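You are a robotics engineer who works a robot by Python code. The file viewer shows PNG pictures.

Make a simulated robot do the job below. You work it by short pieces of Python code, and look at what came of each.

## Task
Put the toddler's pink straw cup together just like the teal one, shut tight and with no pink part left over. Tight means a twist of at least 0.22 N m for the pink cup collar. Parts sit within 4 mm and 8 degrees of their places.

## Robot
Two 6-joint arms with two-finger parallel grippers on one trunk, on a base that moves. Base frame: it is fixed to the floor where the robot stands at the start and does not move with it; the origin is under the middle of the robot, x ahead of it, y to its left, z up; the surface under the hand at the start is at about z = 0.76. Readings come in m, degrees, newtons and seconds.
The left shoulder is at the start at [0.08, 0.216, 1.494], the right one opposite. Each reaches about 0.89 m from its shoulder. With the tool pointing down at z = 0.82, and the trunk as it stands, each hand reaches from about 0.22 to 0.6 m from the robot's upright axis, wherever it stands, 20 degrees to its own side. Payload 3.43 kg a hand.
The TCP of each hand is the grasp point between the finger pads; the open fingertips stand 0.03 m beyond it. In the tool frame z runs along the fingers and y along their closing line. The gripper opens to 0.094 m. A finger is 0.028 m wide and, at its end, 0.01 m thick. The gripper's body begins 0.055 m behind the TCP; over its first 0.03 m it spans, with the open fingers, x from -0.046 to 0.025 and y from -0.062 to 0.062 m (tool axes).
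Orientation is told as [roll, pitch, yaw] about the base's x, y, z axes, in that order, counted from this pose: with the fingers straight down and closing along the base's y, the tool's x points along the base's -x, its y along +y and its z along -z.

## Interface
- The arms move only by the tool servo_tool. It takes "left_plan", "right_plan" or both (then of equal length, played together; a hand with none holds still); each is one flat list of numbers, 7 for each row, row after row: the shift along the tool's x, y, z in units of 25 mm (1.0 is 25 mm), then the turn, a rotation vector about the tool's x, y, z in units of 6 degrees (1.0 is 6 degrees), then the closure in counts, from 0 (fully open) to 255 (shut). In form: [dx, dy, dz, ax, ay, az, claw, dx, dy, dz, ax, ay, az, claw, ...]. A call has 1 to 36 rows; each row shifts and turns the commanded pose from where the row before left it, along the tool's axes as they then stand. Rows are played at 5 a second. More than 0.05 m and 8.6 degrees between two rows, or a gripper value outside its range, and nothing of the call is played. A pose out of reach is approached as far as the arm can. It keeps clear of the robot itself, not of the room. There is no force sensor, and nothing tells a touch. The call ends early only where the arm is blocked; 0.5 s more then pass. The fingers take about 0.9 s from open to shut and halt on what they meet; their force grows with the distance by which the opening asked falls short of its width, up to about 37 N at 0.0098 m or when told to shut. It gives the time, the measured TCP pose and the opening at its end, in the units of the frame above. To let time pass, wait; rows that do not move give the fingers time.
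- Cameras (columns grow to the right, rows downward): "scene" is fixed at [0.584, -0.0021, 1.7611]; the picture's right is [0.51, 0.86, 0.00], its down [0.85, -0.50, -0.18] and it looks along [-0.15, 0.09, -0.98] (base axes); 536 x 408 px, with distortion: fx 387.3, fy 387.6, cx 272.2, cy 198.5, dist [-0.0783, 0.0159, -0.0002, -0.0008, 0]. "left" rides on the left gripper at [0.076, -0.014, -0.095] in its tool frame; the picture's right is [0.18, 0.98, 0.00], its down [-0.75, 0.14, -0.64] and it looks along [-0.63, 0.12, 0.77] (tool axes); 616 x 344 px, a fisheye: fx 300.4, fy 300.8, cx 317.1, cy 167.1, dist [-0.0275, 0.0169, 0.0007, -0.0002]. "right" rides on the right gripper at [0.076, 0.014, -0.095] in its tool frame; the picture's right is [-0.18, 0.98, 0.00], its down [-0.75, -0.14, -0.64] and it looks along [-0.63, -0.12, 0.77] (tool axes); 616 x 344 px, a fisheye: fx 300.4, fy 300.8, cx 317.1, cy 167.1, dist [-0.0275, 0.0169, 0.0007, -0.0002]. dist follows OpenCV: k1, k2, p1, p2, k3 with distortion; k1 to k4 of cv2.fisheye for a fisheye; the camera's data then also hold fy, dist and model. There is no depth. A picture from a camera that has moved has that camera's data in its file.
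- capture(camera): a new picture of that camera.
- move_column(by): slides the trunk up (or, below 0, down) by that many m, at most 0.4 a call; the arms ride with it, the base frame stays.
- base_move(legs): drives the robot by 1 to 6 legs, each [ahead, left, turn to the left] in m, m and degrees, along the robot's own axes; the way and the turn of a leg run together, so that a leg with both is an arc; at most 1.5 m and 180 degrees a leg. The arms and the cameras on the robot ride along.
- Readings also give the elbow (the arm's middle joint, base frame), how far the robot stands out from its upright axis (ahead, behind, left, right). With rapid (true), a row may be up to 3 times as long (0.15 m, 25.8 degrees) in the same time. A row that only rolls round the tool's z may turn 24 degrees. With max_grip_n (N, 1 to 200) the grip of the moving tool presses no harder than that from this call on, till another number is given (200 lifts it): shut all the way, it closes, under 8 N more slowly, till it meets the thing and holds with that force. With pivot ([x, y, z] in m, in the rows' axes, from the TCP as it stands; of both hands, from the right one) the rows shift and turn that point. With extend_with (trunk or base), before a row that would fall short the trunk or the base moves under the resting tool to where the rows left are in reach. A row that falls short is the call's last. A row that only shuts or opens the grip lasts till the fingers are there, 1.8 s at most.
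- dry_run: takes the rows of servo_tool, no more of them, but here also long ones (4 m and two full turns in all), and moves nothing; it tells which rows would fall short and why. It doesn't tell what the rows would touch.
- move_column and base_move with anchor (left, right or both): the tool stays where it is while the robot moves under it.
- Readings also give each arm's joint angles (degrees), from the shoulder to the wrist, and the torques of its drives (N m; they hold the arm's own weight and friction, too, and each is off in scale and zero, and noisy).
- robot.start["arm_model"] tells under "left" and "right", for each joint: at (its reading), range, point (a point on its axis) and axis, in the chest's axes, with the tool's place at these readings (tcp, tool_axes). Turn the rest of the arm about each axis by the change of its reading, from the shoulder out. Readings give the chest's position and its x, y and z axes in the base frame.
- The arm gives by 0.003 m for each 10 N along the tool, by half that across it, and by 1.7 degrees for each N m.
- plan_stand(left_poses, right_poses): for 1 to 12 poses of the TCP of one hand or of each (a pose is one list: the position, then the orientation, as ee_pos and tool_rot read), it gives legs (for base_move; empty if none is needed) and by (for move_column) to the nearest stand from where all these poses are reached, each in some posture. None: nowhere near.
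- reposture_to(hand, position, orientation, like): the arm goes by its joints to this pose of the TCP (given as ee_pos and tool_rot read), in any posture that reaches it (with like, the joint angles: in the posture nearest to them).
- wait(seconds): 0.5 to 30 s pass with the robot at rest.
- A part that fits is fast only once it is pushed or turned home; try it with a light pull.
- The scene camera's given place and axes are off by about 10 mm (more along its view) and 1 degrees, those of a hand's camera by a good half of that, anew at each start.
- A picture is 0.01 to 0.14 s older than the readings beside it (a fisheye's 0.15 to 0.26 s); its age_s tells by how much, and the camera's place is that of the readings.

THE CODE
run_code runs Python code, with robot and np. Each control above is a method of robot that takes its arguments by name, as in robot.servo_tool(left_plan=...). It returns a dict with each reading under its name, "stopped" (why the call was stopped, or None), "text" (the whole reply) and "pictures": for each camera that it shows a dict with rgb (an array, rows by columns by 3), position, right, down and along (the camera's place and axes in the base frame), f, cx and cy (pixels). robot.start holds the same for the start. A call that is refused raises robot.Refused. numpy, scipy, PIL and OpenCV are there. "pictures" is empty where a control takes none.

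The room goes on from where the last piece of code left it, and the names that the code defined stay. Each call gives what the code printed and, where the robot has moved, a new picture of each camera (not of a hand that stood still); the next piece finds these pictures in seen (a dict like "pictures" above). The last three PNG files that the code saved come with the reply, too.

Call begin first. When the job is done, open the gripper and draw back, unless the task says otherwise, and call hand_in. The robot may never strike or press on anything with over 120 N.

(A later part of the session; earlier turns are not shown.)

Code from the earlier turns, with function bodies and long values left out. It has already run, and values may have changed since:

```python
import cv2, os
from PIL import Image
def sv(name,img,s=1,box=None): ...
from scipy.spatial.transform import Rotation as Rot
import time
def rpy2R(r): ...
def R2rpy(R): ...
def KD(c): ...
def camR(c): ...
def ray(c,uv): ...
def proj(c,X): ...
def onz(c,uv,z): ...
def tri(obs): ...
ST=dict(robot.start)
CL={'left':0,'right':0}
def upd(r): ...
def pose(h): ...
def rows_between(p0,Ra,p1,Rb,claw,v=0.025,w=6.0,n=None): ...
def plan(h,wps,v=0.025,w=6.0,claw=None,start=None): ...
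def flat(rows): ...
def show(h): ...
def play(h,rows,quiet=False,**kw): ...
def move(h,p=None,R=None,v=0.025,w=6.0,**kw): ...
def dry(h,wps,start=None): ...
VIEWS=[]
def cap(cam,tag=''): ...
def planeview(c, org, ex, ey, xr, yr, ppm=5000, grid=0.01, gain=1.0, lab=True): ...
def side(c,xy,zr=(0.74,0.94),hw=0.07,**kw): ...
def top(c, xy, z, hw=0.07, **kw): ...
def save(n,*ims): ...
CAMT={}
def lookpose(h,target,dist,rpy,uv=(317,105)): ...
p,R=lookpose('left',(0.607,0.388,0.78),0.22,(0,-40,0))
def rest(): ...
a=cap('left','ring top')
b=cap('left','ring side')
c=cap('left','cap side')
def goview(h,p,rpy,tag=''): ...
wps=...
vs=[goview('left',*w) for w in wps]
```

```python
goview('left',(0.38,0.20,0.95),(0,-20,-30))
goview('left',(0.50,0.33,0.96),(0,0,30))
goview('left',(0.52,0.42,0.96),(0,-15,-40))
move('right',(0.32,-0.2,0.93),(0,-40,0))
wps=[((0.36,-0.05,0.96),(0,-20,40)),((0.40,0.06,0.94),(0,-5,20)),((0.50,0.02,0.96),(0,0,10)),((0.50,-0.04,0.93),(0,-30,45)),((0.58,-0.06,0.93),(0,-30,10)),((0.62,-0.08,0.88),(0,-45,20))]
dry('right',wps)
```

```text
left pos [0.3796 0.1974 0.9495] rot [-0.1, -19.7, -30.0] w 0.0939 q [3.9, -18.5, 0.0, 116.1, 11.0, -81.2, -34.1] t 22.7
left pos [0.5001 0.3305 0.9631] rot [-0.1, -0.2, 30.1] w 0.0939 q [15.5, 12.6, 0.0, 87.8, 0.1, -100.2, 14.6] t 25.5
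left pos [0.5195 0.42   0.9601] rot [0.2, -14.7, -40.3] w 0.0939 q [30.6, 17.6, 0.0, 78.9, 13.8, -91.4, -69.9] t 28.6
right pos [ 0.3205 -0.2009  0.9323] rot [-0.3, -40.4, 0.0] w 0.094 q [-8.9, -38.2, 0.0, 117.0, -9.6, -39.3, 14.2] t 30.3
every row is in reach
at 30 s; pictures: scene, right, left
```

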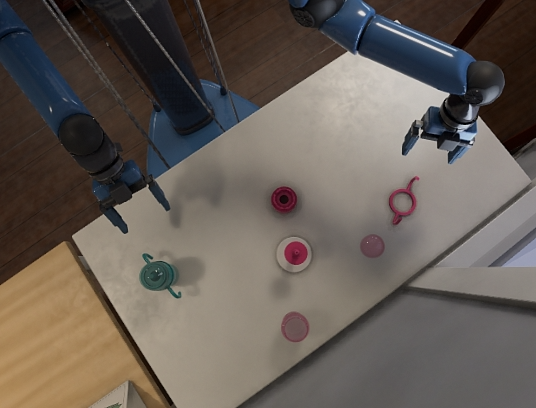

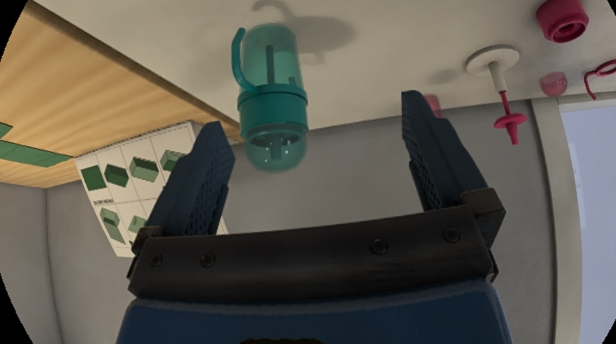

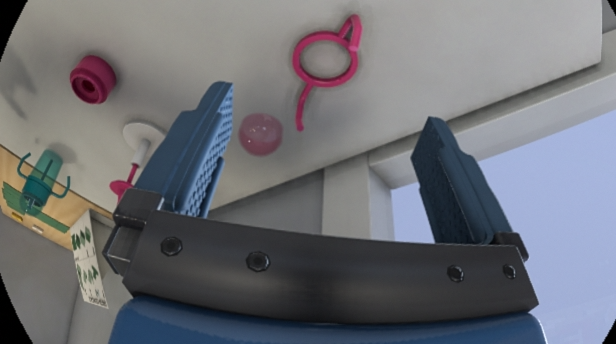

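```python
cap('right')
vs=[goview('right',*w) for w in wps]
Image.fromarray(np.vstack([np.hstack([vs[0]['rgb'],vs[1]['rgb']]),np.hstack([vs[2]['rgb'],vs[3]['rgb']]),np.hstack([vs[4]['rgb'],vs[5]['rgb']])])).save('a.png')
save('b.png',side(vs[3],(0.57,0.056),zr=(0.72,0.9),hw=0.06,gain=1.5),side(vs[4],(0.71,-0.028),zr=(0.72,0.9),hw=0.06,gain=1.5),side(vs[5],(0.71,-0.028),zr=(0.72,0.9),hw=0.06,gain=1.5))
```

```text
right pos [ 0.3595 -0.0471  0.9579] rot [0.3, -19.5, 39.8] w 0.094 q [-28.5, -15.2, 0.0, 115.0, 4.1, -80.6, -11.4] t 32.3
right pos [0.4011 0.0609 0.942 ] rot [-0.1, -4.9, 19.9] w 0.094 q [-41.6, 8.1, 0.0, 89.8, -1.9, -93.3, 21.5] t 34.0
right pos [0.5001 0.02   0.9588] rot [0.1, 0.4, 9.6] w 0.094 q [-29.1, 20.6, 0.0, 75.4, 0.3, -96.3, 19.5] t 35.8
right pos [ 0.4997 -0.0416  0.9289] rot [0.0, -30.4, 45.2] w 0.094 q [-16.2, 0.7, 0.0, 91.3, 15.5, -65.6, -32.1] t 38.1
right pos [ 0.5808 -0.0604  0.9307] rot [0.1, -29.8, 10.1] w 0.094 q [-19.1, 11.0, 0.0, 79.3, -5.0, -60.8, 10.2] t 40.4
right pos [ 0.62   -0.0807  0.8802] rot [-0.4, -44.9, 20.3] w 0.094 q [-12.1, 13.2, 0.0, 60.7, 10.9, -29.7, -15.3] t 42.1
at 43 s; pictures: scene, right, a.png, b.png
```

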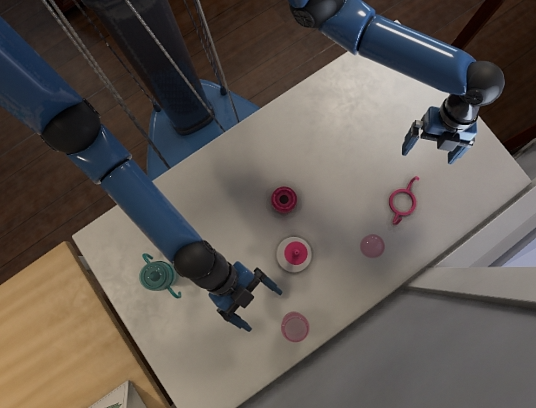

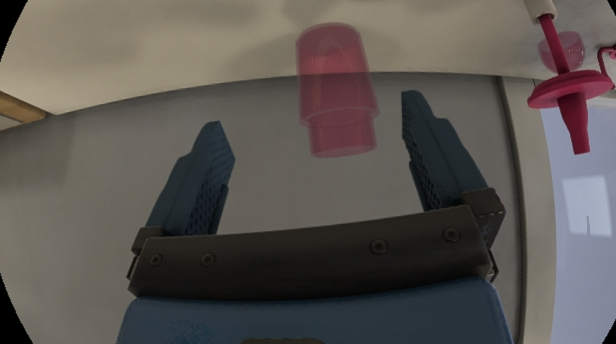

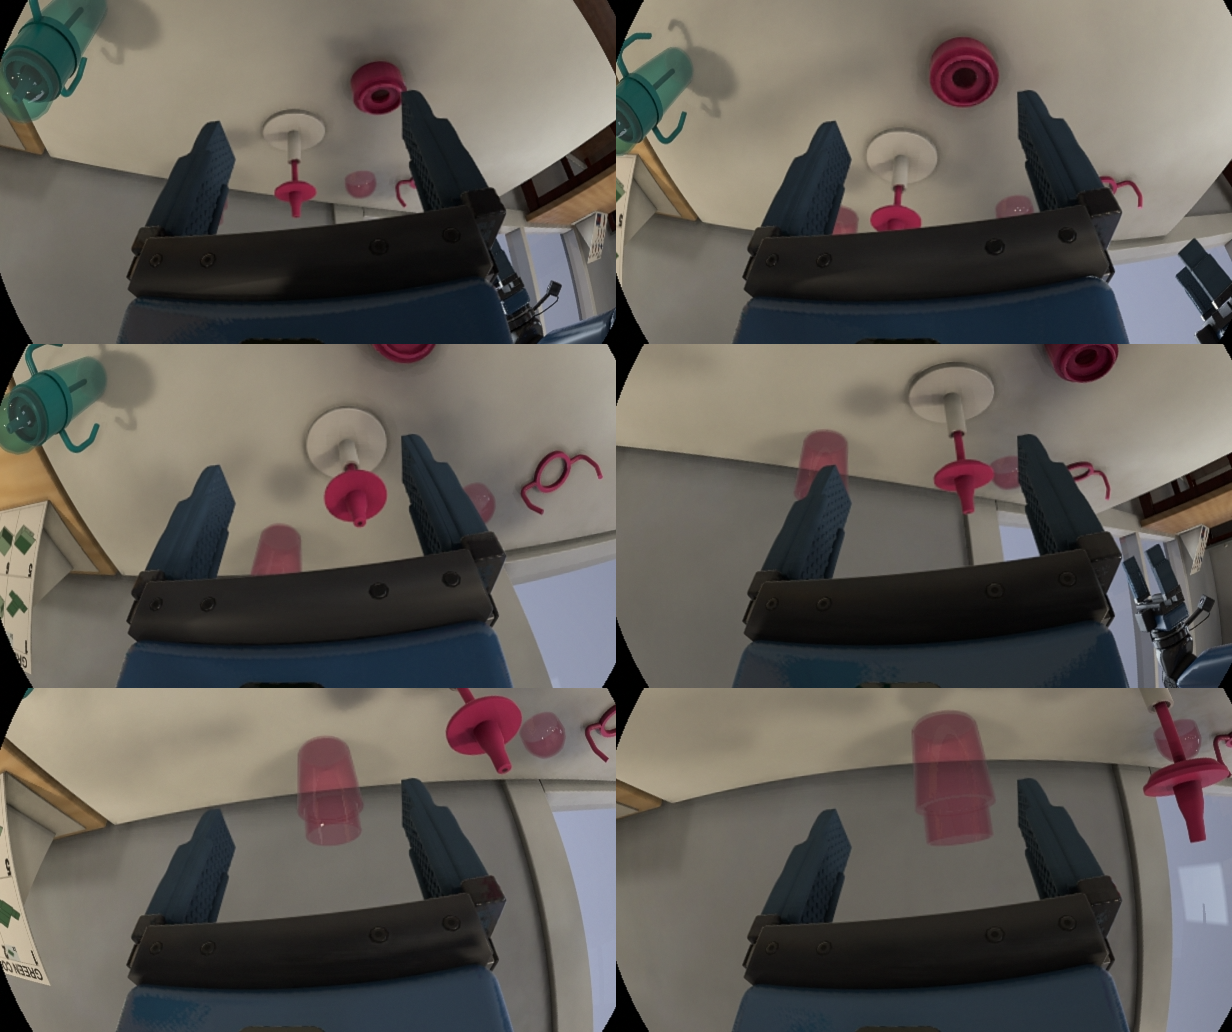

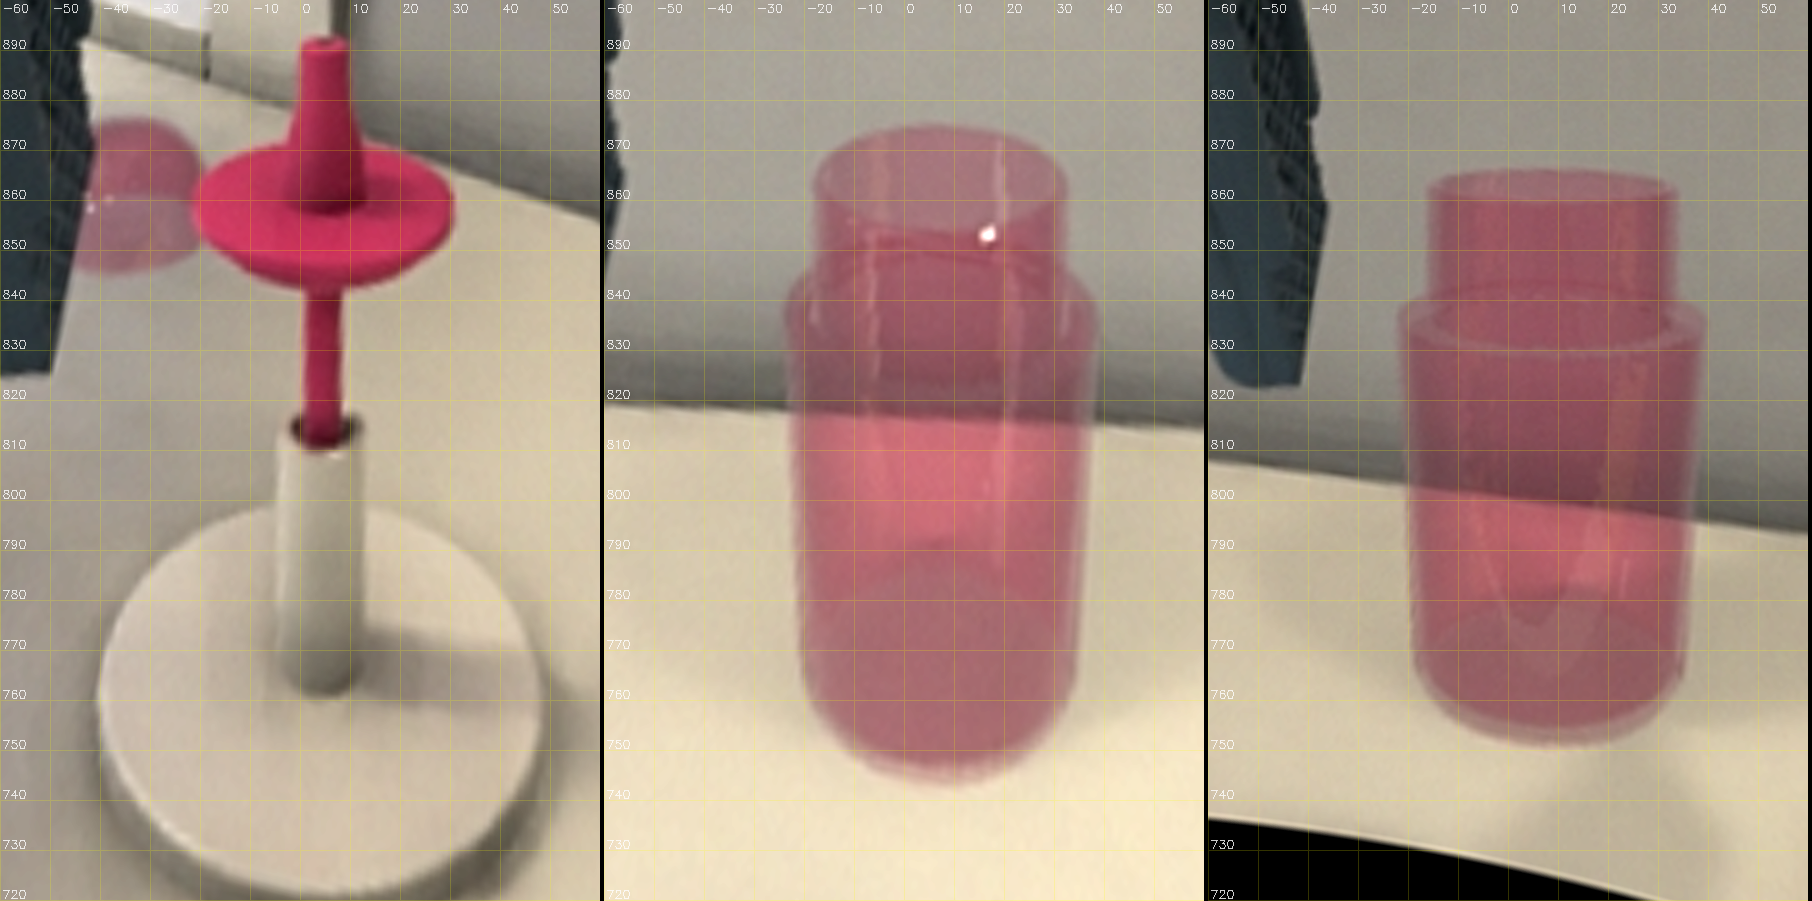

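```python
from scipy.optimize import least_squares
from scipy.ndimage import map_coordinates, gaussian_filter
GM={}
def mkmask(polys):
    m=np.zeros((344,616),np.uint8)
    for p in polys: cv2.fillPoly(m,[np.array(p,np.int32)],1)
    return cv2.dilate(m,np.ones((9,9),np.uint8))>0
GM['left']=mkmask([[(233,82),(218,80),(196,110),(180,112),(134,188),(112,212),(102,256),(110,344),(545,344),(540,300),(528,240),(500,228),(474,156),(436,115),(426,116),(410,158),(432,242),(205,216),(225,160),(233,135)]])
GM['right']=mkmask([[(219,120),(205,122),(176,158),(144,226),(126,276),(115,344),(512,344),(506,210),(494,186),(484,186),(447,117),(420,90),(401,90),(401,140),(424,210),(217,235),(236,158)]])
CORR={k:np.zeros(6) for k in ['left','right','scene']}
def cc(c,corr=None):
    x=CORR[c['cam']] if corr is None else corr
    R=camR(c); d=dict(c); d['position']=c['position']+R@x[:3]; R2=R@Rot.from_rotvec(x[3:]).as_matrix()
    d['right'],d['down'],d['along']=R2.T
    return d
def prof(name,q,z0):
    if name=='collar': r,h,r2,h2=q; return np.array([(r,z0),(r,z0+h),(r2,z0+h),(r2,z0+h2)])
    if name=='ring': r,h=q; return np.array([(r,z0),(r,z0+h)])
    if name=='cup': r0,r1,h,r2,h2=q; return np.array([(r0-0.002,z0),(r0,z0+0.003),(r1,z0+h),(r2,z0+h),(r2,z0+h2)])
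    if name=='cap':
        r,h,h2,rt=q; a=np.linspace(0,np.pi/2,6)
        return np.array([(r,z0)]+[(rt+(r-rt)*np.cos(t),z0+h+(h2-h)*np.sin(t)) for t in a])
    if name=='straw':
        rt,r,zd,th,r3,zt,r4,r5,th2=q
        return np.array([(rt,zd-0.04),(rt,zd-th2),(r5,zd-th2),(r5,zd),(r,zd),(r,zd+th),(r3,zd+th),(r4+0.0005,zd+th+0.02),(r4,zt)])
OBJ={'collar':[0.433,0.107,0.032,0.028,0.026,0.036],'ring':[0.595,0.377,0.036,0.009],'cup':[0.71,-0.036,0.027,0.031,0.078,0.025,0.104],
     'cap':[0.657,0.243,0.030,0.017,0.037,0.01],'straw':[0.572,0.050,0.0037,0.026,0.855,0.003,0.0085,0.891,0.0045,0.02,0.004]}
OBJ={k:np.array(v) for k,v in OBJ.items()}; Z0=0.755
def silh(c,xy,pr,T=None,up=4,step=2.0):
    a=np.linspace(0,2*np.pi,72,endpoint=False); cs=[]
    for r,z in pr:
        X=np.c_[xy[0]+r*np.cos(a),xy[1]+r*np.sin(a),np.full(72,z)]
        if T is not None: X=X@T[1].T+T[0]
        cs.append(proj(c,X))
    al=np.vstack(cs); lo=np.floor(al.min(0))-4; hi=np.ceil(al.max(0))+4
    H,W=c['rgb'].shape[:2]
    if hi[0]<0 or hi[1]<0 or lo[0]>W or lo[1]>H or (hi-lo).max()>450: return None
    m=np.zeros((int((hi-lo)[1]*up),int((hi-lo)[0]*up)),np.uint8)
    for i in range(len(cs)-1):
        pts=np.round((np.vstack(cs[i:i+2])-lo)*up*16).astype(np.int32)
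        cv2.fillConvexPoly(m,cv2.convexHull(pts),1,shift=4)
    ct=max(cv2.findContours(m,cv2.RETR_EXTERNAL,cv2.CHAIN_APPROX_NONE)[0],key=len)[:,0].astype(float)
    t=np.roll(ct,-4,0)-np.roll(ct,4,0); n=np.c_[-t[:,1],t[:,0]]; n/=np.maximum(np.linalg.norm(n,axis=1,keepdims=True),1e-9)
    k=slice(0,None,int(step*up))
    ct=ct[k];n=n[k]
    o=map_coordinates(m,(ct+3*n)[:,::-1].T,order=0)
    if o.mean()>0.5: n=-n
    return ct/up+lo,n
def pink(c):
    if 'P' not in c:
        f=c['rgb'].astype(float); c['P']=gaussian_filter(f[...,0]-f[...,1],0.6)
    return c['P']
def valid(c,u,mask=True):
    H,W=c['rgb'].shape[:2]
    ok=(u[:,0]>3)&(u[:,0]<W-4)&(u[:,1]>3)&(u[:,1]<H-4)
    if c['cam'] in GM and mask:
        ui=np.clip(np.round(u).astype(int),0,[W-1,H-1]); ok&=~GM[c['cam']][ui[:,1],ui[:,0]]
    return ok
def edges(c,xy,pr,search=0,rng=3,T=None,mask=True,thr=6):
    s=silh(c,xy,pr,T)
    if s is None: return None
    u,n=s; Pm=pink(c)
    samp=lambda p: map_coordinates(Pm,[p[...,1],p[...,0]],order=1,mode='nearest')
    if search:
        best=(-1,None)
        for dx in range(-search,search+1):
            for dy in range(-search,search+1):
                v=u+(dx,dy); sc=(np.clip(samp(v-1.5*n)-samp(v+1.5*n),0,30)*valid(c,v,mask)).sum()
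                if sc>best[0]: best=(sc,(dx,dy))
        u=u+best[1]
    ts=np.arange(-rng-1.5,rng+1.51,0.25)
    pr_=samp(u[:,None]+ts[None,:,None]*n[:,None]); g=-np.gradient(pr_,0.25,axis=1)
    g2=g.copy(); g2[:,:6]=-1e9; g2[:,-6:]=-1e9; k=g2.argmax(1); out=[]
    ok=np.zeros(len(u),bool); pts=u.copy()
    for i in range(len(u)):
        w=np.clip(g[i,k[i]-6:k[i]+7]-0.3*g[i,k[i]],0,None)
        if g[i,k[i]]<thr or k[i] in (6,len(ts)-7): continue
        pts[i]=u[i]+n[i]*(w@ts[k[i]-6:k[i]+7])/w.sum(); ok[i]=pr_[i,min(k[i]+10,len(ts)-1)]<0.55*pr_[i,max(k[i]-8,0)]
    ok&=valid(c,pts,mask)
    if ok.sum()<15 or ok.sum()<0.3*len(u): return None
    return pts[ok]
AA=np.linspace(0,2*np.pi,180,endpoint=False)
def polysdf(pr,P):
    V=np.vstack([[(-0.1,pr[0,1])],pr,[(-0.1,pr[-1,1])]])
    d=np.full(P.shape[:-1],1e9); ins=np.zeros(P.shape[:-1],bool); x=P[...,0];y=P[...,1]
    for i in range(len(V)-1):
        a,b=V[i],V[i+1]; e=b-a; t=np.clip(((x-a[0])*e[0]+(y-a[1])*e[1])/max(e@e,1e-14),0,1)
        d=np.minimum(d,(x-a[0]-t*e[0])**2+(y-a[1]-t*e[1])**2)
        if abs(e[1])>1e-9: ins^=((a[1]>y)!=(b[1]>y))&(x<a[0]+(y-a[1])*e[0]/e[1])
    return np.sqrt(d)*np.where(ins,-1,1)
def rayres(o,d,xy,pr):
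    ctr=np.array([xy[0],xy[1],pr[:,1].mean()]); t0=d@(ctr-o); L=np.hypot(pr[:,0].max(),np.ptp(pr[:,1])/2)*1.1
    tc=t0.copy(); span=L; n=41
    for it in range(3):
        ts=tc[:,None]+np.linspace(-span,span,n)[None]
        X=o+ts[...,None]*d[:,None]; s=polysdf(pr,np.stack([np.hypot(X[...,0]-xy[0],X[...,1]-xy[1]),X[...,2]],-1))
        k=s.argmin(1); tc=ts[np.arange(len(d)),k]; span=2*span/(n-1); n=11
    return s.min(1)/tc
def camrays(c,u): return ray(c,u)@camR(c)
t0=time.time()
def collect(search,rng,views):
    ob=[]
    for v in views:
        c=cc(v)
        for k,q in OBJ.items():
            if ((np.r_[q[:2],0.8]-c['position'])@c['along'])<0.05: continue
            e=edges(c,q[:2],prof(k,q[2:],Z0),search,rng)
            if e is not None:
                if len(e)>50: e=e[np.linspace(0,len(e)-1,50).astype(int)]
                ob.append((v['id'],k,e,camrays(c,e)))
    return ob
CV=list(VIEWS)
ob=collect(12,3,CV); print(len(ob),time.time()-t0)
for i,k,e,d in ob:
    c=cc(VIEWS[i]); r=rayres(c['position'],d@camR(c).T,OBJ[k][:2],prof(k,OBJ[k][2:],Z0))*300
    print(i,VIEWS[i]['cam'],k,len(e),round(np.abs(r).mean(),1),end=' | ')
```

```text
83 9.423213005065918
0 scene collar 37 2.8 | 0 scene ring 36 2.1 | 0 scene cup 40 4.2 | 0 scene cap 35 1.9 | 0 scene straw 32 2.3 | 1 right ring 38 2.4 | 1 right cap 47 4.3 | 1 right straw 50 1.5 | 2 left ring 50 2.7 | 2 left cup 50 4.4 | 2 left cap 50 4.7 | 2 left straw 50 2.8 | 3 right collar 50 5.7 | 3 right ring 36 1.8 | 3 right cup 47 2.0 | 3 right cap 42 2.9 | 3 right straw 27 1.1 | 4 right collar 50 7.6 | 4 right cap 40 3.1 | 4 right straw 50 2.6 | 5 right collar 27 9.5 | 5 right cap 42 3.1 | 5 right straw 50 2.7 | 6 left ring 50 2.9 | 6 left cup 49 5.3 | 6 left cap 41 4.2 | 7 left ring 50 0.9 | 7 left cup 50 6.1 | 7 left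 cap 50 1.1 | 8 left ring 50 1.5 | 8 left cup 50 8.0 | 8 left cap 50 1.7 | 8 left straw 50 4.3 | 9 left cup 50 6.8 | 9 left cap 50 2.4 | 10 left collar 39 4.8 | 10 left cup 38 9.6 | 10 left cap 50 2.6 | 10 left straw 50 3.6 | 11 left ring 31 2.4 | 11 left cap 50 5.0 | 12 left collar 50 1.2 | 12 left cap 37 3.6 | 13 left collar 50 0.9 | 13 left ring 50 1.1 | 13 left cup 50 5.9 | 13 left straw 50 4.3 | 14 left collar 50 2.2 | 14 left ring 50 1.3 | 14 left cup 39 7.2 | 14 left cap 19 2.2 | 14 left straw 50 4.0 | 15 left ring 50 2.4 | 15 left cap 28 4.6 | 16 left collar 50 2.0 | 16 left ring 50 0.9 | 16 left cap 46 2.4 | 16 left straw 35 1.8 | 17 right collar 50 7.7 | 17 right ring 18 2.9 | 17 right cap 41 2.9 | 17 right straw 50 2.5 | 18 right collar 50 5.1 | 18 right cap 43 2.2 | 18 right straw 50 1.0 | 19 right collar 50 7.2 | 19 right straw 48 1.0 | 20 right collar 32 8.2 | 20 right ring 48 2.8 | 20 right cup 47 1.6 | 20 right cap 22 6.0 | 20 right straw 50 0.7 | 21 right collar 50 6.9 | 21 right ring 22 1.6 | 21 right cup 40 3.0 | 21 right cap 23 0.6 | 21 right straw 50 1.9 | 22 right ring 16 2.9 | 22 right cup 50 3.0 | 22 right cap 50 2.5 | 22 right straw 50 3.8 | 23 right cap 41 3.9 | 23 right straw 50 7.2 |
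at 43 s; pictures: none, as the robot has not moved
```

```python
keys=list(OBJ); cams=['left','right','scene']
def pack(): return np.r_[np.concatenate([CORR[k] for k in cams]),Z0,np.concatenate([OBJ[k] for k in keys])]
def unpack(x):
    C={k:x[6*i:6*i+6] for i,k in enumerate(cams)}; z=x[18]; O={}; j=19
    for k in keys: O[k]=x[j:j+len(OBJ[k])]; j+=len(OBJ[k])
    return C,z,O
xinit=pack()
def resid(x,ob,split=False):
    C,z,O=unpack(x); out=[]
    for k in keys:
        os_=[];ds=[];ns=[]
        for i,kk,e,d in ob:
            if kk!=k: continue
            c=cc(VIEWS[i],C[VIEWS[i]['cam']]); os_.append(np.tile(c['position'],(len(d),1))); ds.append(d@camR(c).T); ns.append(i)
        o=np.vstack(os_);d=np.vstack(ds)
        out.append(rayres2(o,d,O[k][:2],prof(k,O[k][2:],z))*300)
        if split: 
            j=0
            for i,dd in zip(ns,ds): print(i,k,'%.2f'%np.median(np.abs(out[-1][j:j+len(dd)])),end=' | '); j+=len(dd)
    pri=np.r_[np.concatenate([C[k]/np.r_[[0.005*s]*3,[0.01*s]*3] for k,s in zip(cams,[1,1,2])]),(x[19:]-xinit[19:])/0.01]
    return np.r_[np.concatenate(out),pri]
def rayres2(o,d,xy,pr):
    ctr=np.array([xy[0],xy[1],pr[:,1].mean()]); tc=((ctr-o)*d).sum(1); span=np.hypot(pr[:,0].max(),np.ptp(pr[:,1])/2)*1.1; n=41
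    for it in range(4):
        ts=tc[:,None]+np.linspace(-span,span,n)[None]
        X=o[:,None]+ts[...,None]*d[:,None]; s=polysdf(pr,np.stack([np.hypot(X[...,0]-xy[0],X[...,1]-xy[1]),X[...,2]],-1))
        k=s.argmin(1); tc=ts[np.arange(len(d)),k]; span=2*span/(n-1); n=9
    return s.min(1)/tc
def solve(ob,fs=1.0,n=12):
    global CORR,Z0,OBJ
    x0=pack()
    s=least_squares(lambda y:resid(x0+(y-1)*0.001,ob),np.ones(len(x0)),loss='soft_l1',f_scale=fs,diff_step=0.05,max_nfev=n,x_scale=3.0)
    C,Z0,O=unpack(x0+(s.x-1)*0.001); CORR.update(C); OBJ.update(O)
    print('med',np.median(np.abs(s.fun)),'Z0',Z0)
    return s
t0=time.time()
s=solve(ob,1.0,8)
ob=collect(3,2.5,CV); s=solve(ob,0.4,8)
for k in cams: print(k,CORR[k][:3]*1000,np.degrees(CORR[k][3:]))
for k in keys: print(k,OBJ[k])
_=resid(pack(),ob,True); print(time.time()-t0)
```

```text
med 0.369928689832779 Z0 0.7611960935236056
med 0.32812539125732487 Z0 0.7611519860514038
left [-4.3985 -0.3501  0.0415] [-0.7226 -0.5271  0.1658]
right [  1.7913   0.9503 -10.9364] [-0.2825  0.4329 -0.5209]
scene [-4.0695 -2.705   4.3443] [ 0.2105 -0.6543 -0.8972]
collar [0.4352 0.1009 0.0329 0.0263 0.0268 0.0327]
ring [0.5922 0.3705 0.0344 0.0083]
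cup [ 0.7161 -0.0308  0.0276  0.0323  0.076   0.0261  0.1035]
cap [0.6498 0.2383 0.0298 0.0123 0.0359 0.0071]
straw [0.569  0.0544 0.0038 0.0262 0.8602 0.0037 0.0095 0.8946 0.0048 0.021  0.0042]
0 collar 0.14 | 3 collar 0.47 | 4 collar 0.65 | 5 collar 0.85 | 10 collar 0.43 | 12 collar 0.54 | 13 collar 0.96 | 14 collar 0.51 | 16 collar 0.16 | 17 collar 0.28 | 18 collar 0.15 | 19 collar 0.78 | 20 collar 0.28 | 21 collar 0.22 | 0 ring 0.14 | 1 ring 0.38 | 2 ring 0.23 | 3 ring 0.19 | 6 ring 0.44 | 7 ring 0.25 | 8 ring 0.42 | 11 ring 0.58 | 13 ring 0.68 | 14 ring 0.16 | 15 ring 1.37 | 16 ring 0.34 | 17 ring 0.55 | 20 ring 0.24 | 21 ring 0.28 | 0 cup 0.10 | 2 cup 0.22 | 3 cup 0.10 | 6 cup 0.24 | 7 cup 0.18 | 8 cup 0.41 | 9 cup 0.31 | 10 cup 0.22 | 13 cup 0.46 | 14 cup 0.61 | 20 cup 0.45 | 21 cup 0.26 | 22 cup 0.42 | 23 cup 0.19 | 0 cap 0.11 | 1 cap 0.31 | 2 cap 0.25 | 3 cap 0.40 | 4 cap 0.69 | 5 cap 0.34 | 6 cap 0.21 | 7 cap 0.21 | 8 cap 0.43 | 9 cap 0.27 | 10 cap 0.20 | 11 cap 0.48 | 12 cap 0.09 | 14 cap 0.42 | 15 cap 0.90 | 16 cap 0.26 | 17 cap 0.28 | 18 cap 0.14 | 20 cap 0.30 | 21 cap 0.07 | 22 cap 0.50 | 23 cap 0.42 | 0 straw 0.07 | 1 straw 0.37 | 2 straw 0.47 | 3 straw 0.32 | 4 straw 0.92 | 5 straw 0.87 | 8 straw 0.27 | 10 straw 0.31 | 13 straw 0.57 | 14 straw 0.62 | 16 straw 0.18 | 17 straw 0.34 | 18 straw 0.29 | 19 straw 0.49 | 20 straw 0.30 | 21 straw 0.31 | 22 straw 0.67 | 23 straw 0.88 | 84.62438440322876
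at 43 s; pictures: none, as the robot has not moved
```

```python
AM=robot.start['arm_model']
def fk(h,q,chest_z=None,pts=False):
    m=AM[h]; R=np.eye(3); t=np.zeros(3); P_=[]
    for i in range(7):
        a=np.array(m['axis'][i]); p=np.array(m['point'][i]); P_.append(R@p+t)
        if np.linalg.norm(a)<0.5: continue
        Ri=Rot.from_rotvec(a/np.linalg.norm(a)*np.radians(q[i]-m['at'][i])).as_matrix()
        t=R@(p-Ri@p)+t; R=R@Ri
    cp=np.array(ST['chest position'],float)
    if chest_z is not None: cp[2]=chest_z
    TR=np.array(m['tool_axes']).T
    p=R@np.array(m['tcp'])+t+cp
    return (p,R@TR,np.array(P_)+cp) if pts else (p,R@TR)
IDX=[0,1,3,4,5,6]
def ik(h,p,R,q0,cz=None):
    rg=np.array(AM[h]['range'])[IDX]
    def f(x):
        q=np.zeros(7);q[IDX]=x; a,B=fk(h,q,cz)
        return np.r_[(a-p)*1000,np.degrees(Rot.from_matrix(R.T@B).as_rotvec())*3]
    s=least_squares(f,np.clip(np.array(q0,float)[IDX],rg[:,0]+.1,rg[:,1]-.1),bounds=(rg[:,0],rg[:,1]),max_nfev=60)
    q=np.zeros(7);q[IDX]=s.x
    return q,np.linalg.norm(s.fun)
def iks(h,p,R,cz=None):
    sol=[]
    for q5,q6,q7 in [(0,-60,0),(90,60,90),(-90,60,-90),(90,-60,90),(-90,-60,-90),(140,60,0),(-140,60,0),(0,30,150),(0,30,-150),(90,-60,-90),(-90,-60,90)]:
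        q,e=ik(h,np.array(p,float),R,[0,10,0,80,q5,q6,q7],cz)
        if e<1 and not any(np.abs(q-s).max()<2 for s in sol): sol.append(q)
    return [np.round(s) for s in sol]
for h in ['left','right']: print(fk(h,ST[h+'_joint angles'])[0],ST[h+'_ee_pos'])
print(ST['chest position'])
def axesR(z,x):
    z=np.array(z,float);z/=np.linalg.norm(z);x=np.array(x,float);x-=z*(x@z);x/=np.linalg.norm(x)
    return np.stack([x,np.cross(z,x),z],1)
def sideR(yaw,phi):
    a,b=np.radians([yaw,phi]); return axesR([np.cos(a)*np.cos(b),np.sin(a)*np.cos(b),-np.sin(b)],[0,0,1])
for cz in [1.40,1.34,1.28]:
    print('cz',cz)
    print(' side hold',iks('right',(0.56,-0.09,0.805),sideR(0,12),cz))
    print(' side pick',iks('right',(0.706,-0.033,0.805),sideR(12,12),cz))
    print(' left top',iks('left',(0.57,-0.09,0.88),rpy2R((0,0,-30)),cz),iks('left',(0.57,-0.09,0.95),rpy2R((0,0,-30)),cz))
    print(' left cap',iks('left',(0.65,0.238,0.795),rpy2R((0,0,0)),cz))
```

```text
[0.5203 0.4194 0.9606] [0.5201, 0.4195, 0.9599]
[ 0.6212 -0.0799  0.881 ] [0.6204, -0.0808, 0.8803]
[0.0003, 0.0001, 1.4931]
cz 1.4
 side hold [array([ -24.,    2.,    0.,   58., -124.,  -29.,  -47.]), array([-24.,   2.,   0.,  58.,  56.,  29., 133.])]
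 side pick []
 left top [array([-32.,  41.,   0.,  44.,   0., -85.,   2.])] [array([-32.,  39.,   0.,  60.,   0., -99.,   2.])]
 left cap []
cz 1.34
 side hold [array([-24.,  -4.,   0.,  77., -99., -24., -75.]), array([-24.,  -4.,   0.,  77.,  81.,  24., 105.])]
 side pick [array([-18.,  25.,   0.,  37.,  21.,  17., 161.]), array([ -18.,   25.,    0.,   37., -159.,  -17.,  -19.])]
 left top [array([-32.,  39.,   0.,  58.,   0., -97.,   2.])] [array([ -32.,   41.,    0.,   68.,    0., -108.,    2.])]
 left cap [array([  2.,  40.,   0.,  40.,   0., -81.,  -2.])]
cz 1.28
 side hold [array([ -24.,   -7.,    0.,   91.,  -74.,  -25., -103.]), array([-24.,  -7.,   0.,  91., 106.,  25.,  77.])]
 side pick [array([-18.,  18.,   0.,  60.,  94.,   6.,  87.]), array([-18.,  18.,   0.,  60., -85.,  -6., -93.])]
 left top [array([ -32.,   40.,    0.,   67.,    0., -107.,    2.])] []
 left cap [array([  2.,  38.,   0.,  56.,   0., -94.,  -2.])]
at 43 s; pictures: none, as the robot has not moved
```

```python
move('right',(0.62,-0.08,0.92),(0,-45,20))
r=upd(robot.move_column(by=-0.15,anchor='both')); print(r['text'])
def toolcam(c):
    # calibrated camera in tool frame (mean nominal mount)
    h=c['cam']; d=dict(c); t,Rc=NOM[h]; x=CORR[h]
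    d['position']=t+Rc@x[:3]; d['right'],d['down'],d['along']=(Rc@Rot.from_rotvec(x[3:]).as_matrix()).T
    return d
NOM={}
for h in ['left','right']:
    vv=[v for v in VIEWS if v['cam']==h]
    ts=np.array([v['tR'].T@(v['position']-v['tp']) for v in vv]); Rs=Rot.from_matrix([v['tR'].T@camR(v) for v in vv])
    NOM[h]=(ts.mean(0),Rs.mean().as_matrix()); print(h,ts.mean(0),ts.std(0))
ims=[]
for h in ['left','right']:
    c=toolcam([v for v in VIEWS if v['cam']==h][-1]); im=cv2.resize(c['rgb'],None,fx=3,fy=3,interpolation=cv2.INTER_CUBIC)
    im=np.clip(im*1.6,0,255).astype(np.uint8)
    for s in (-1,1):
        for z in (0.03,0.0,-0.02):
            pts=proj(c,[(x,s*y,z) for x,y in [(-0.014,0.047),(0.014,0.047),(0.014,0.057),(-0.014,0.057)]])*3+1
            cv2.polylines(im,[np.round(pts).astype(np.int32)],True,(255,255,0),1)
    ims.append(im[180:800,300:1650])
Image.fromarray(np.vstack(ims)).save('a.png')
```

```text
right pos [ 0.6192 -0.0788  0.9207] rot [-0.3, -44.9, 19.6] w 0.094 q [-12.4, 10.4, 0.0, 72.1, 7.9, -38.2, -11.5] t 43.5
t: 46.2
left_ee_pos: [0.5203, 0.419, 0.959]
left_tool_rot: [0.3, -15.2, -40.2]
left_width: 0.0939
left_joint angles: [30.8, 22.6, 0.0, 98.9, 15.7, -115.2, -63.4]
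left_joint torques: [0.02, 9.28, 0.68, 7.62, 0.08, 0.28, -0.14]
left_elbow: [0.2309, 0.3035, 1.024]
right_ee_pos: [0.6197, -0.0791, 0.9209]
right_tool_rot: [-0.4, -44.9, 19.7]
right_width: 0.094
right_joint angles: [-12.3, 10.2, 0.0, 99.5, 5.4, -65.1, -7.5]
right_joint torques: [0.79, 11.86, 0.19, 6.58, 0.17, 0.82, 0.15]
right_elbow: [0.1761, -0.1936, 0.9927]
trunk travel left (down, up): [-0.675, 0.165]
robot x, y, heading: [-0.001, -0.0023, 0.0]
stands out: [0.667, 0.332, 0.509, 0.304]
chest position: [0.0005, -0.0005, 1.3448]
chest axes: [[1.0, 0.0, -0.0003], [0.0, 1.0, -0.0001], [0.0003, 0.0001, 1.0]]
left [ 0.0754 -0.0144 -0.0954] [0.0006 0.0009 0.0009]
right [ 0.0764  0.0147 -0.0954] [0.0011 0.0009 0.0008]
at 46 s; pictures: scene, right, a.png
```

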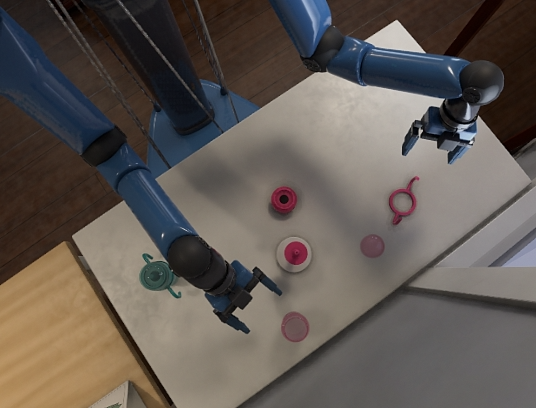

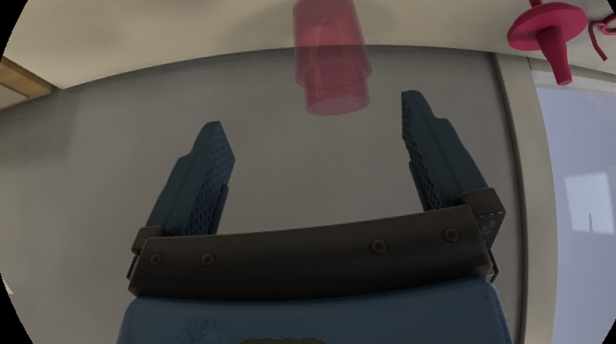

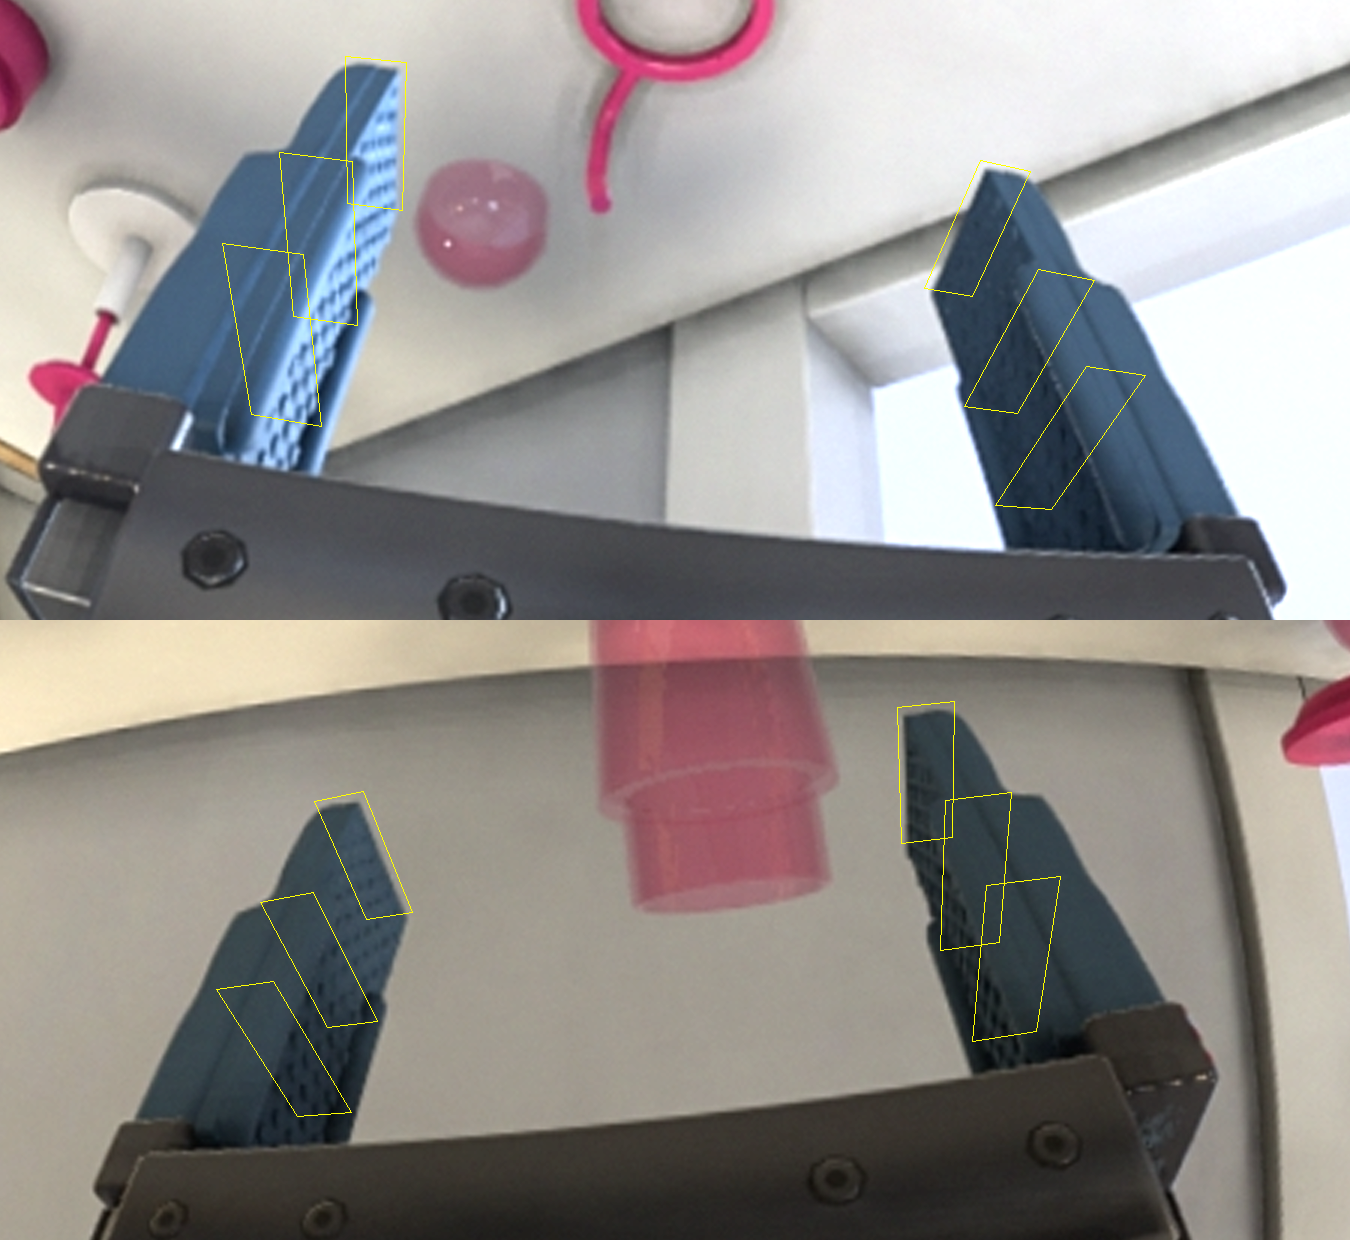

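```python
def grip(h,claw,n=None,rows=1):
    CL[h]=claw; kw={} if n is None else {'max_grip_n':n}
    return play(h,[[0,0,0,0,0,0,claw]]*rows,**kw)
def cw(w): return int(round(255*(1-w/0.094)))
Rg=rpy2R((0,-45,20)); pg=np.array([0.7161,-0.0308,0.828])
dry('right',[(pg-0.07*Rg[:,2],Rg),(pg,Rg),(pg+(0,0,0.03),Rg),((0.575,-0.095,0.858),rpy2R((0,-45,5))),((0.575,-0.095,0.828),None)])
move('right',pg-0.07*Rg[:,2],Rg,v=0.02)
move('right',pg,Rg,v=0.012); rest()
c=cap('right','cup pregrasp')
def overlay(c,items,s=2.5,gain=1.3,box=None):
    im=np.clip(cv2.resize(c['rgb'],None,fx=s,fy=s,interpolation=cv2.INTER_CUBIC)*gain,0,255).astype(np.uint8)
    a=np.linspace(0,2*np.pi,60)
    for xy,pr in items:
        for r,z in pr:
            u=proj(c,np.c_[xy[0]+r*np.cos(a),xy[1]+r*np.sin(a),np.full(60,z)])*s+(s-1)/2
            cv2.polylines(im,[np.round(u*8).astype(np.int32)],False,(0,255,0),1,cv2.LINE_AA,3)
    if box is not None: im=im[int(box[1]*s):int(box[3]*s),int(box[0]*s):int(box[2]*s)]
    return im
save('a.png',overlay(cc(c),[(OBJ['cup'][:2],prof('cup',OBJ['cup'][2:],Z0))]))
```

```text
every row is in reach
right pos [ 0.6693 -0.0478  0.8775] rot [0.1, -45.4, 19.9] w 0.094 q [-14.5, 18.1, 0.0, 80.5, 5.0, -53.5, -6.7] t 47.5
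right pos [ 0.7167 -0.03    0.8266] rot [0.2, -44.8, 19.9] w 0.094 q [-15.1, 28.8, 0.0, 55.1, 5.6, -39.5, -7.7] t 49.3
at 50 s; pictures: scene, right, a.png
```

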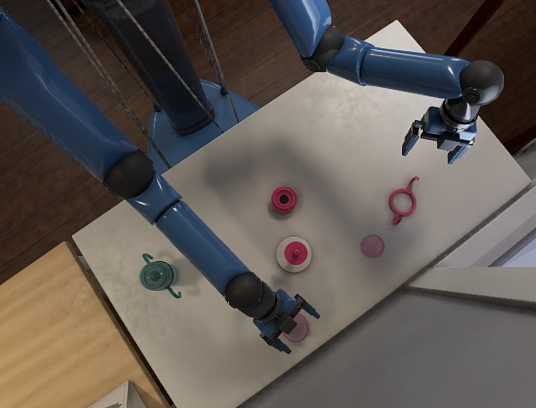

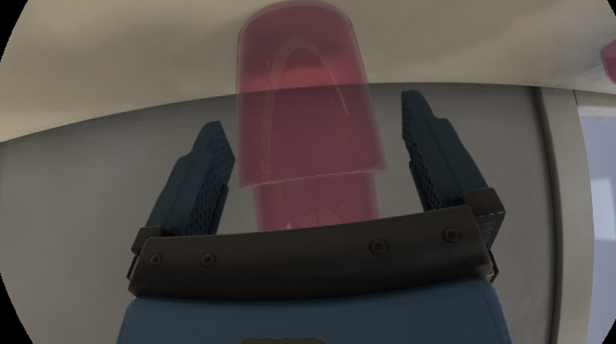

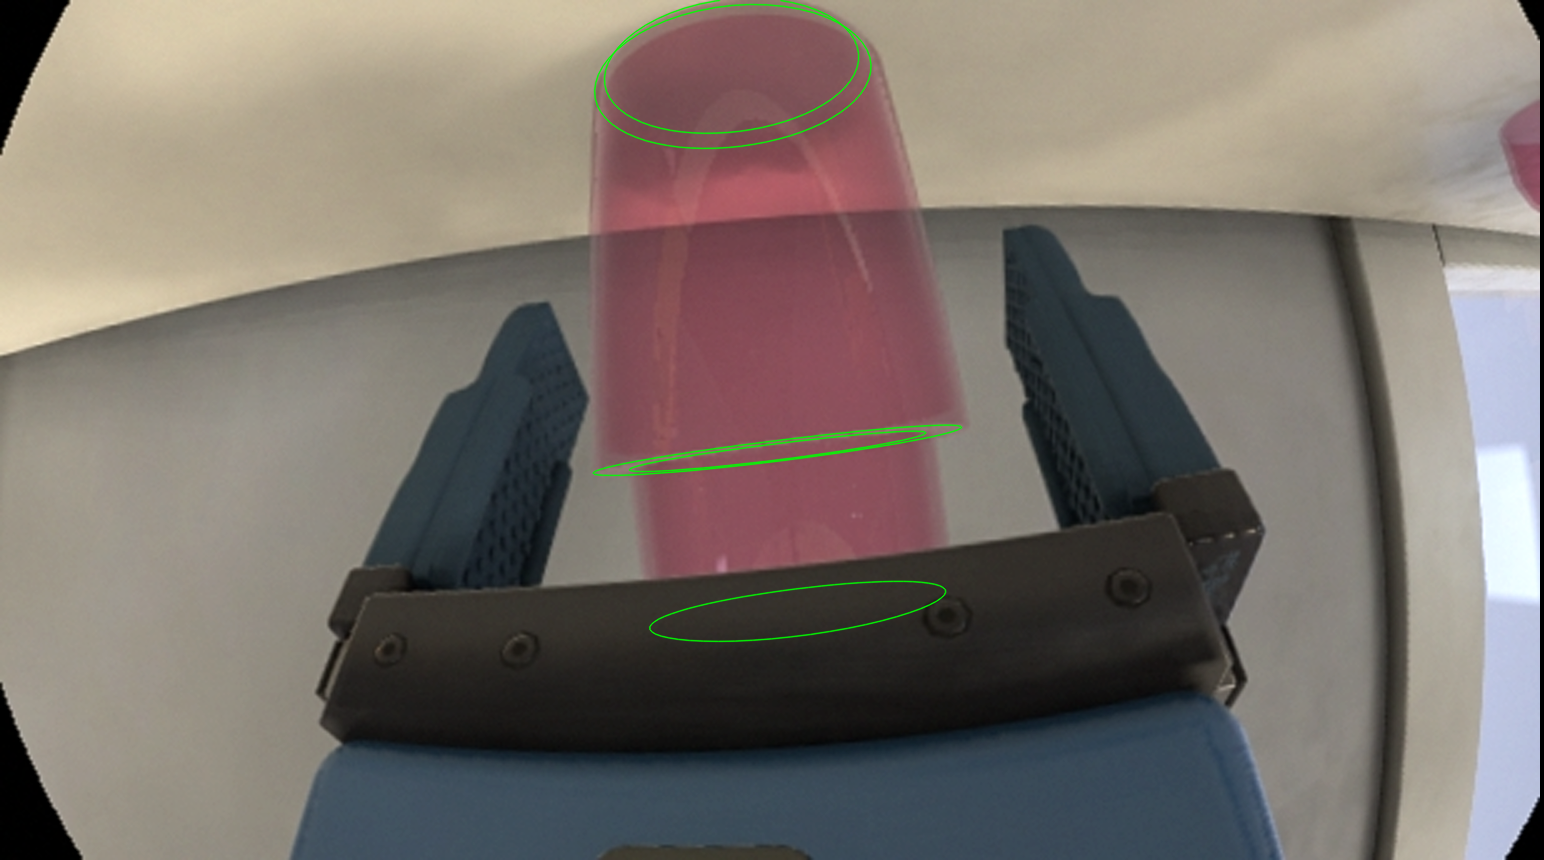

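```python
grip('right',255,15,rows=2); rest(); show('right')
z_grasp=np.mean([pose('right')[0][2],fk('right',ST['right_joint angles'])[0][2]])
c0=cap('right','cup held')
move('right',pg+(0,0,0.025),Rg,v=0.008); rest()
c1=cap('right','cup lifted')
print(z_grasp)
save('a.png',np.vstack([c0['rgb'],c1['rgb']]))
```

```text
right pos [ 0.7169 -0.0303  0.8267] rot [0.2, -44.5, 19.9] w 0.0669 q [-15.1, 28.9, 0.0, 55.0, 5.6, -39.6, -7.8] t 51.9
right pos [ 0.717  -0.0302  0.8267] rot [0.2, -44.5, 19.9] w 0.0669 q [-15.1, 28.9, 0.0, 55.0, 5.6, -39.6, -7.7] t 52.4
right pos [ 0.7144 -0.0319  0.8551] rot [0.1, -45.3, 19.9] w 0.0668 q [-15.1, 27.2, 0.0, 62.3, 5.1, -44.5, -7.1] t 53.6
0.8279404038076431
at 54 s; pictures: scene, right, a.png
```

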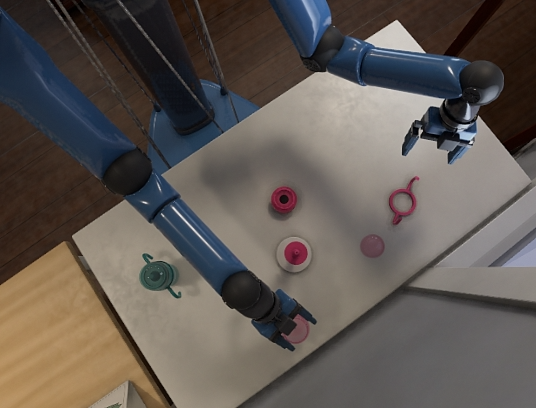

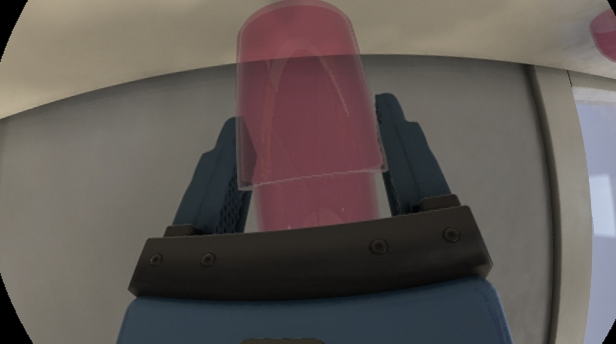

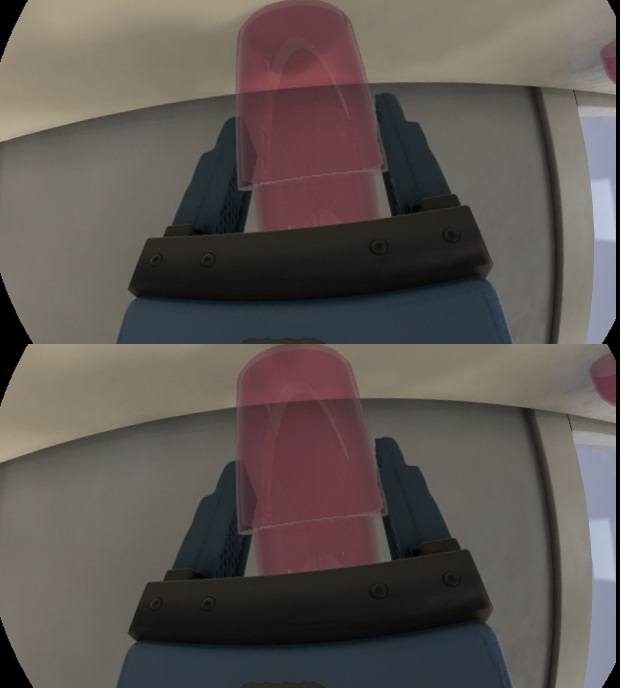

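```python
CMD={h:pose(h) for h in ['left','right']}
def est(h):
    p,R=pose(h); p2,R2=fk(h,ST[h+'_joint angles'])
    return (p+p2)/2,Rot.from_matrix([R,R2]).mean().as_matrix()
def apply_rows(pR,rows):
    p,R=pR; p=p.copy()
    for r in rows:
        p=p+R@np.array(r[:3])*0.025; R=R@Rot.from_rotvec(np.radians(np.array(r[3:6])*6)).as_matrix()
    return p,R
def sync(h,g=1.0):
    p,R=est(h); pc,Rc=CMD[h]
    CMD[h]=(pc+g*(p-pc),Rc@Rot.from_rotvec(g*Rot.from_matrix(Rc.T@R).as_rotvec()).as_matrix())
def show(h):
    p,R=est(h); pc,Rc=CMD[h]
    print(h,'pos',p,'rot',np.round(R2rpy(R),1),'err mm',np.round((p-pc)*1000,1),'deg',np.round(np.degrees(Rot.from_matrix(R@Rc.T).as_rotvec()),1),'w',ST[h+'_width'],'q',ST[h+'_joint angles'],'t',ST['t'])
def play(h,rows,quiet=False,**kw):
    for i in range(0,len(rows),36):
        r=upd(robot.servo_tool(**{h+'_plan':flat(rows[i:i+36])},**kw))
        CMD[h]=apply_rows(CMD[h],rows[i:i+36])
        if r['stopped']:
            print('STOPPED',r['stopped']); show(h); sync(h); raise RuntimeError(r['text'])
    if not quiet: show(h)
    return r
def move(h,p=None,R=None,v=0.025,w=6.0,g=0.0,**kw):
    r=play(h,plan(h,[(p,R)],v,w,start=CMD[h]),**kw)
    if g: sync(h,g)
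    return r
def shift(h,d,v=0.005,**kw): return move(h,CMD[h][0]+np.array(d),None,v=v,**kw)
sync('right');sync('left')
move('right',(0.66,-0.075,0.853),(0,-45,12),v=0.02,g=0.4)
move('right',(0.575,-0.095,0.853),(0,-45,5),v=0.02,g=0.3)
move('right',(0.575,-0.095,0.833),None,v=0.008,g=0.2)
move('right',(0.575,-0.095,0.8272),None,v=0.002); rest(); show('right')
c0=cap('right','cup set')
```

```text
right pos [ 0.6592 -0.0759  0.8527] rot [  0.3 -45.1  12.1] err mm [-0.8 -0.9 -0.3] deg [ 0.2 -0.1  0.3] w 0.0668 q [-14.0, 15.3, 0.0, 80.0, -1.3, -50.3, 2.2] t 55.4
right pos [ 0.5745 -0.0948  0.8525] rot [ -0.3 -44.9   5.3] err mm [-0.5  0.2 -0.5] deg [-0.2  0.1  0.1] w 0.0668 q [-17.3, 1.7, 0.0, 97.5, -10.6, -55.5, 14.6] t 56.8
right pos [ 0.5749 -0.0964  0.8326] rot [ -0.3 -44.8   5.3] err mm [-0.1 -1.4 -0.4] deg [-0.1  0.1  0.1] w 0.0668 q [-17.1, 1.6, 0.0, 94.1, -10.8, -52.0, 15.1] t 57.7
right pos [ 0.5751 -0.0939  0.8279] rot [ -0.2 -44.9   5.3] err mm [0.1 1.1 0.7] deg [-0.   0.   0.1] w 0.0668 q [-17.2, 1.8, 0.0, 93.0, -10.9, -51.2, 15.4] t 58.5
right pos [ 0.5752 -0.0938  0.8283] rot [ -0.1 -44.9   5.2] err mm [0.2 1.2 1.1] deg [-0.   0.   0.1] w 0.0664 q [-17.2, 1.8, 0.0, 93.1, -10.9, -51.2, 15.4] t 59.0
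at 59 s; pictures: scene, right
```

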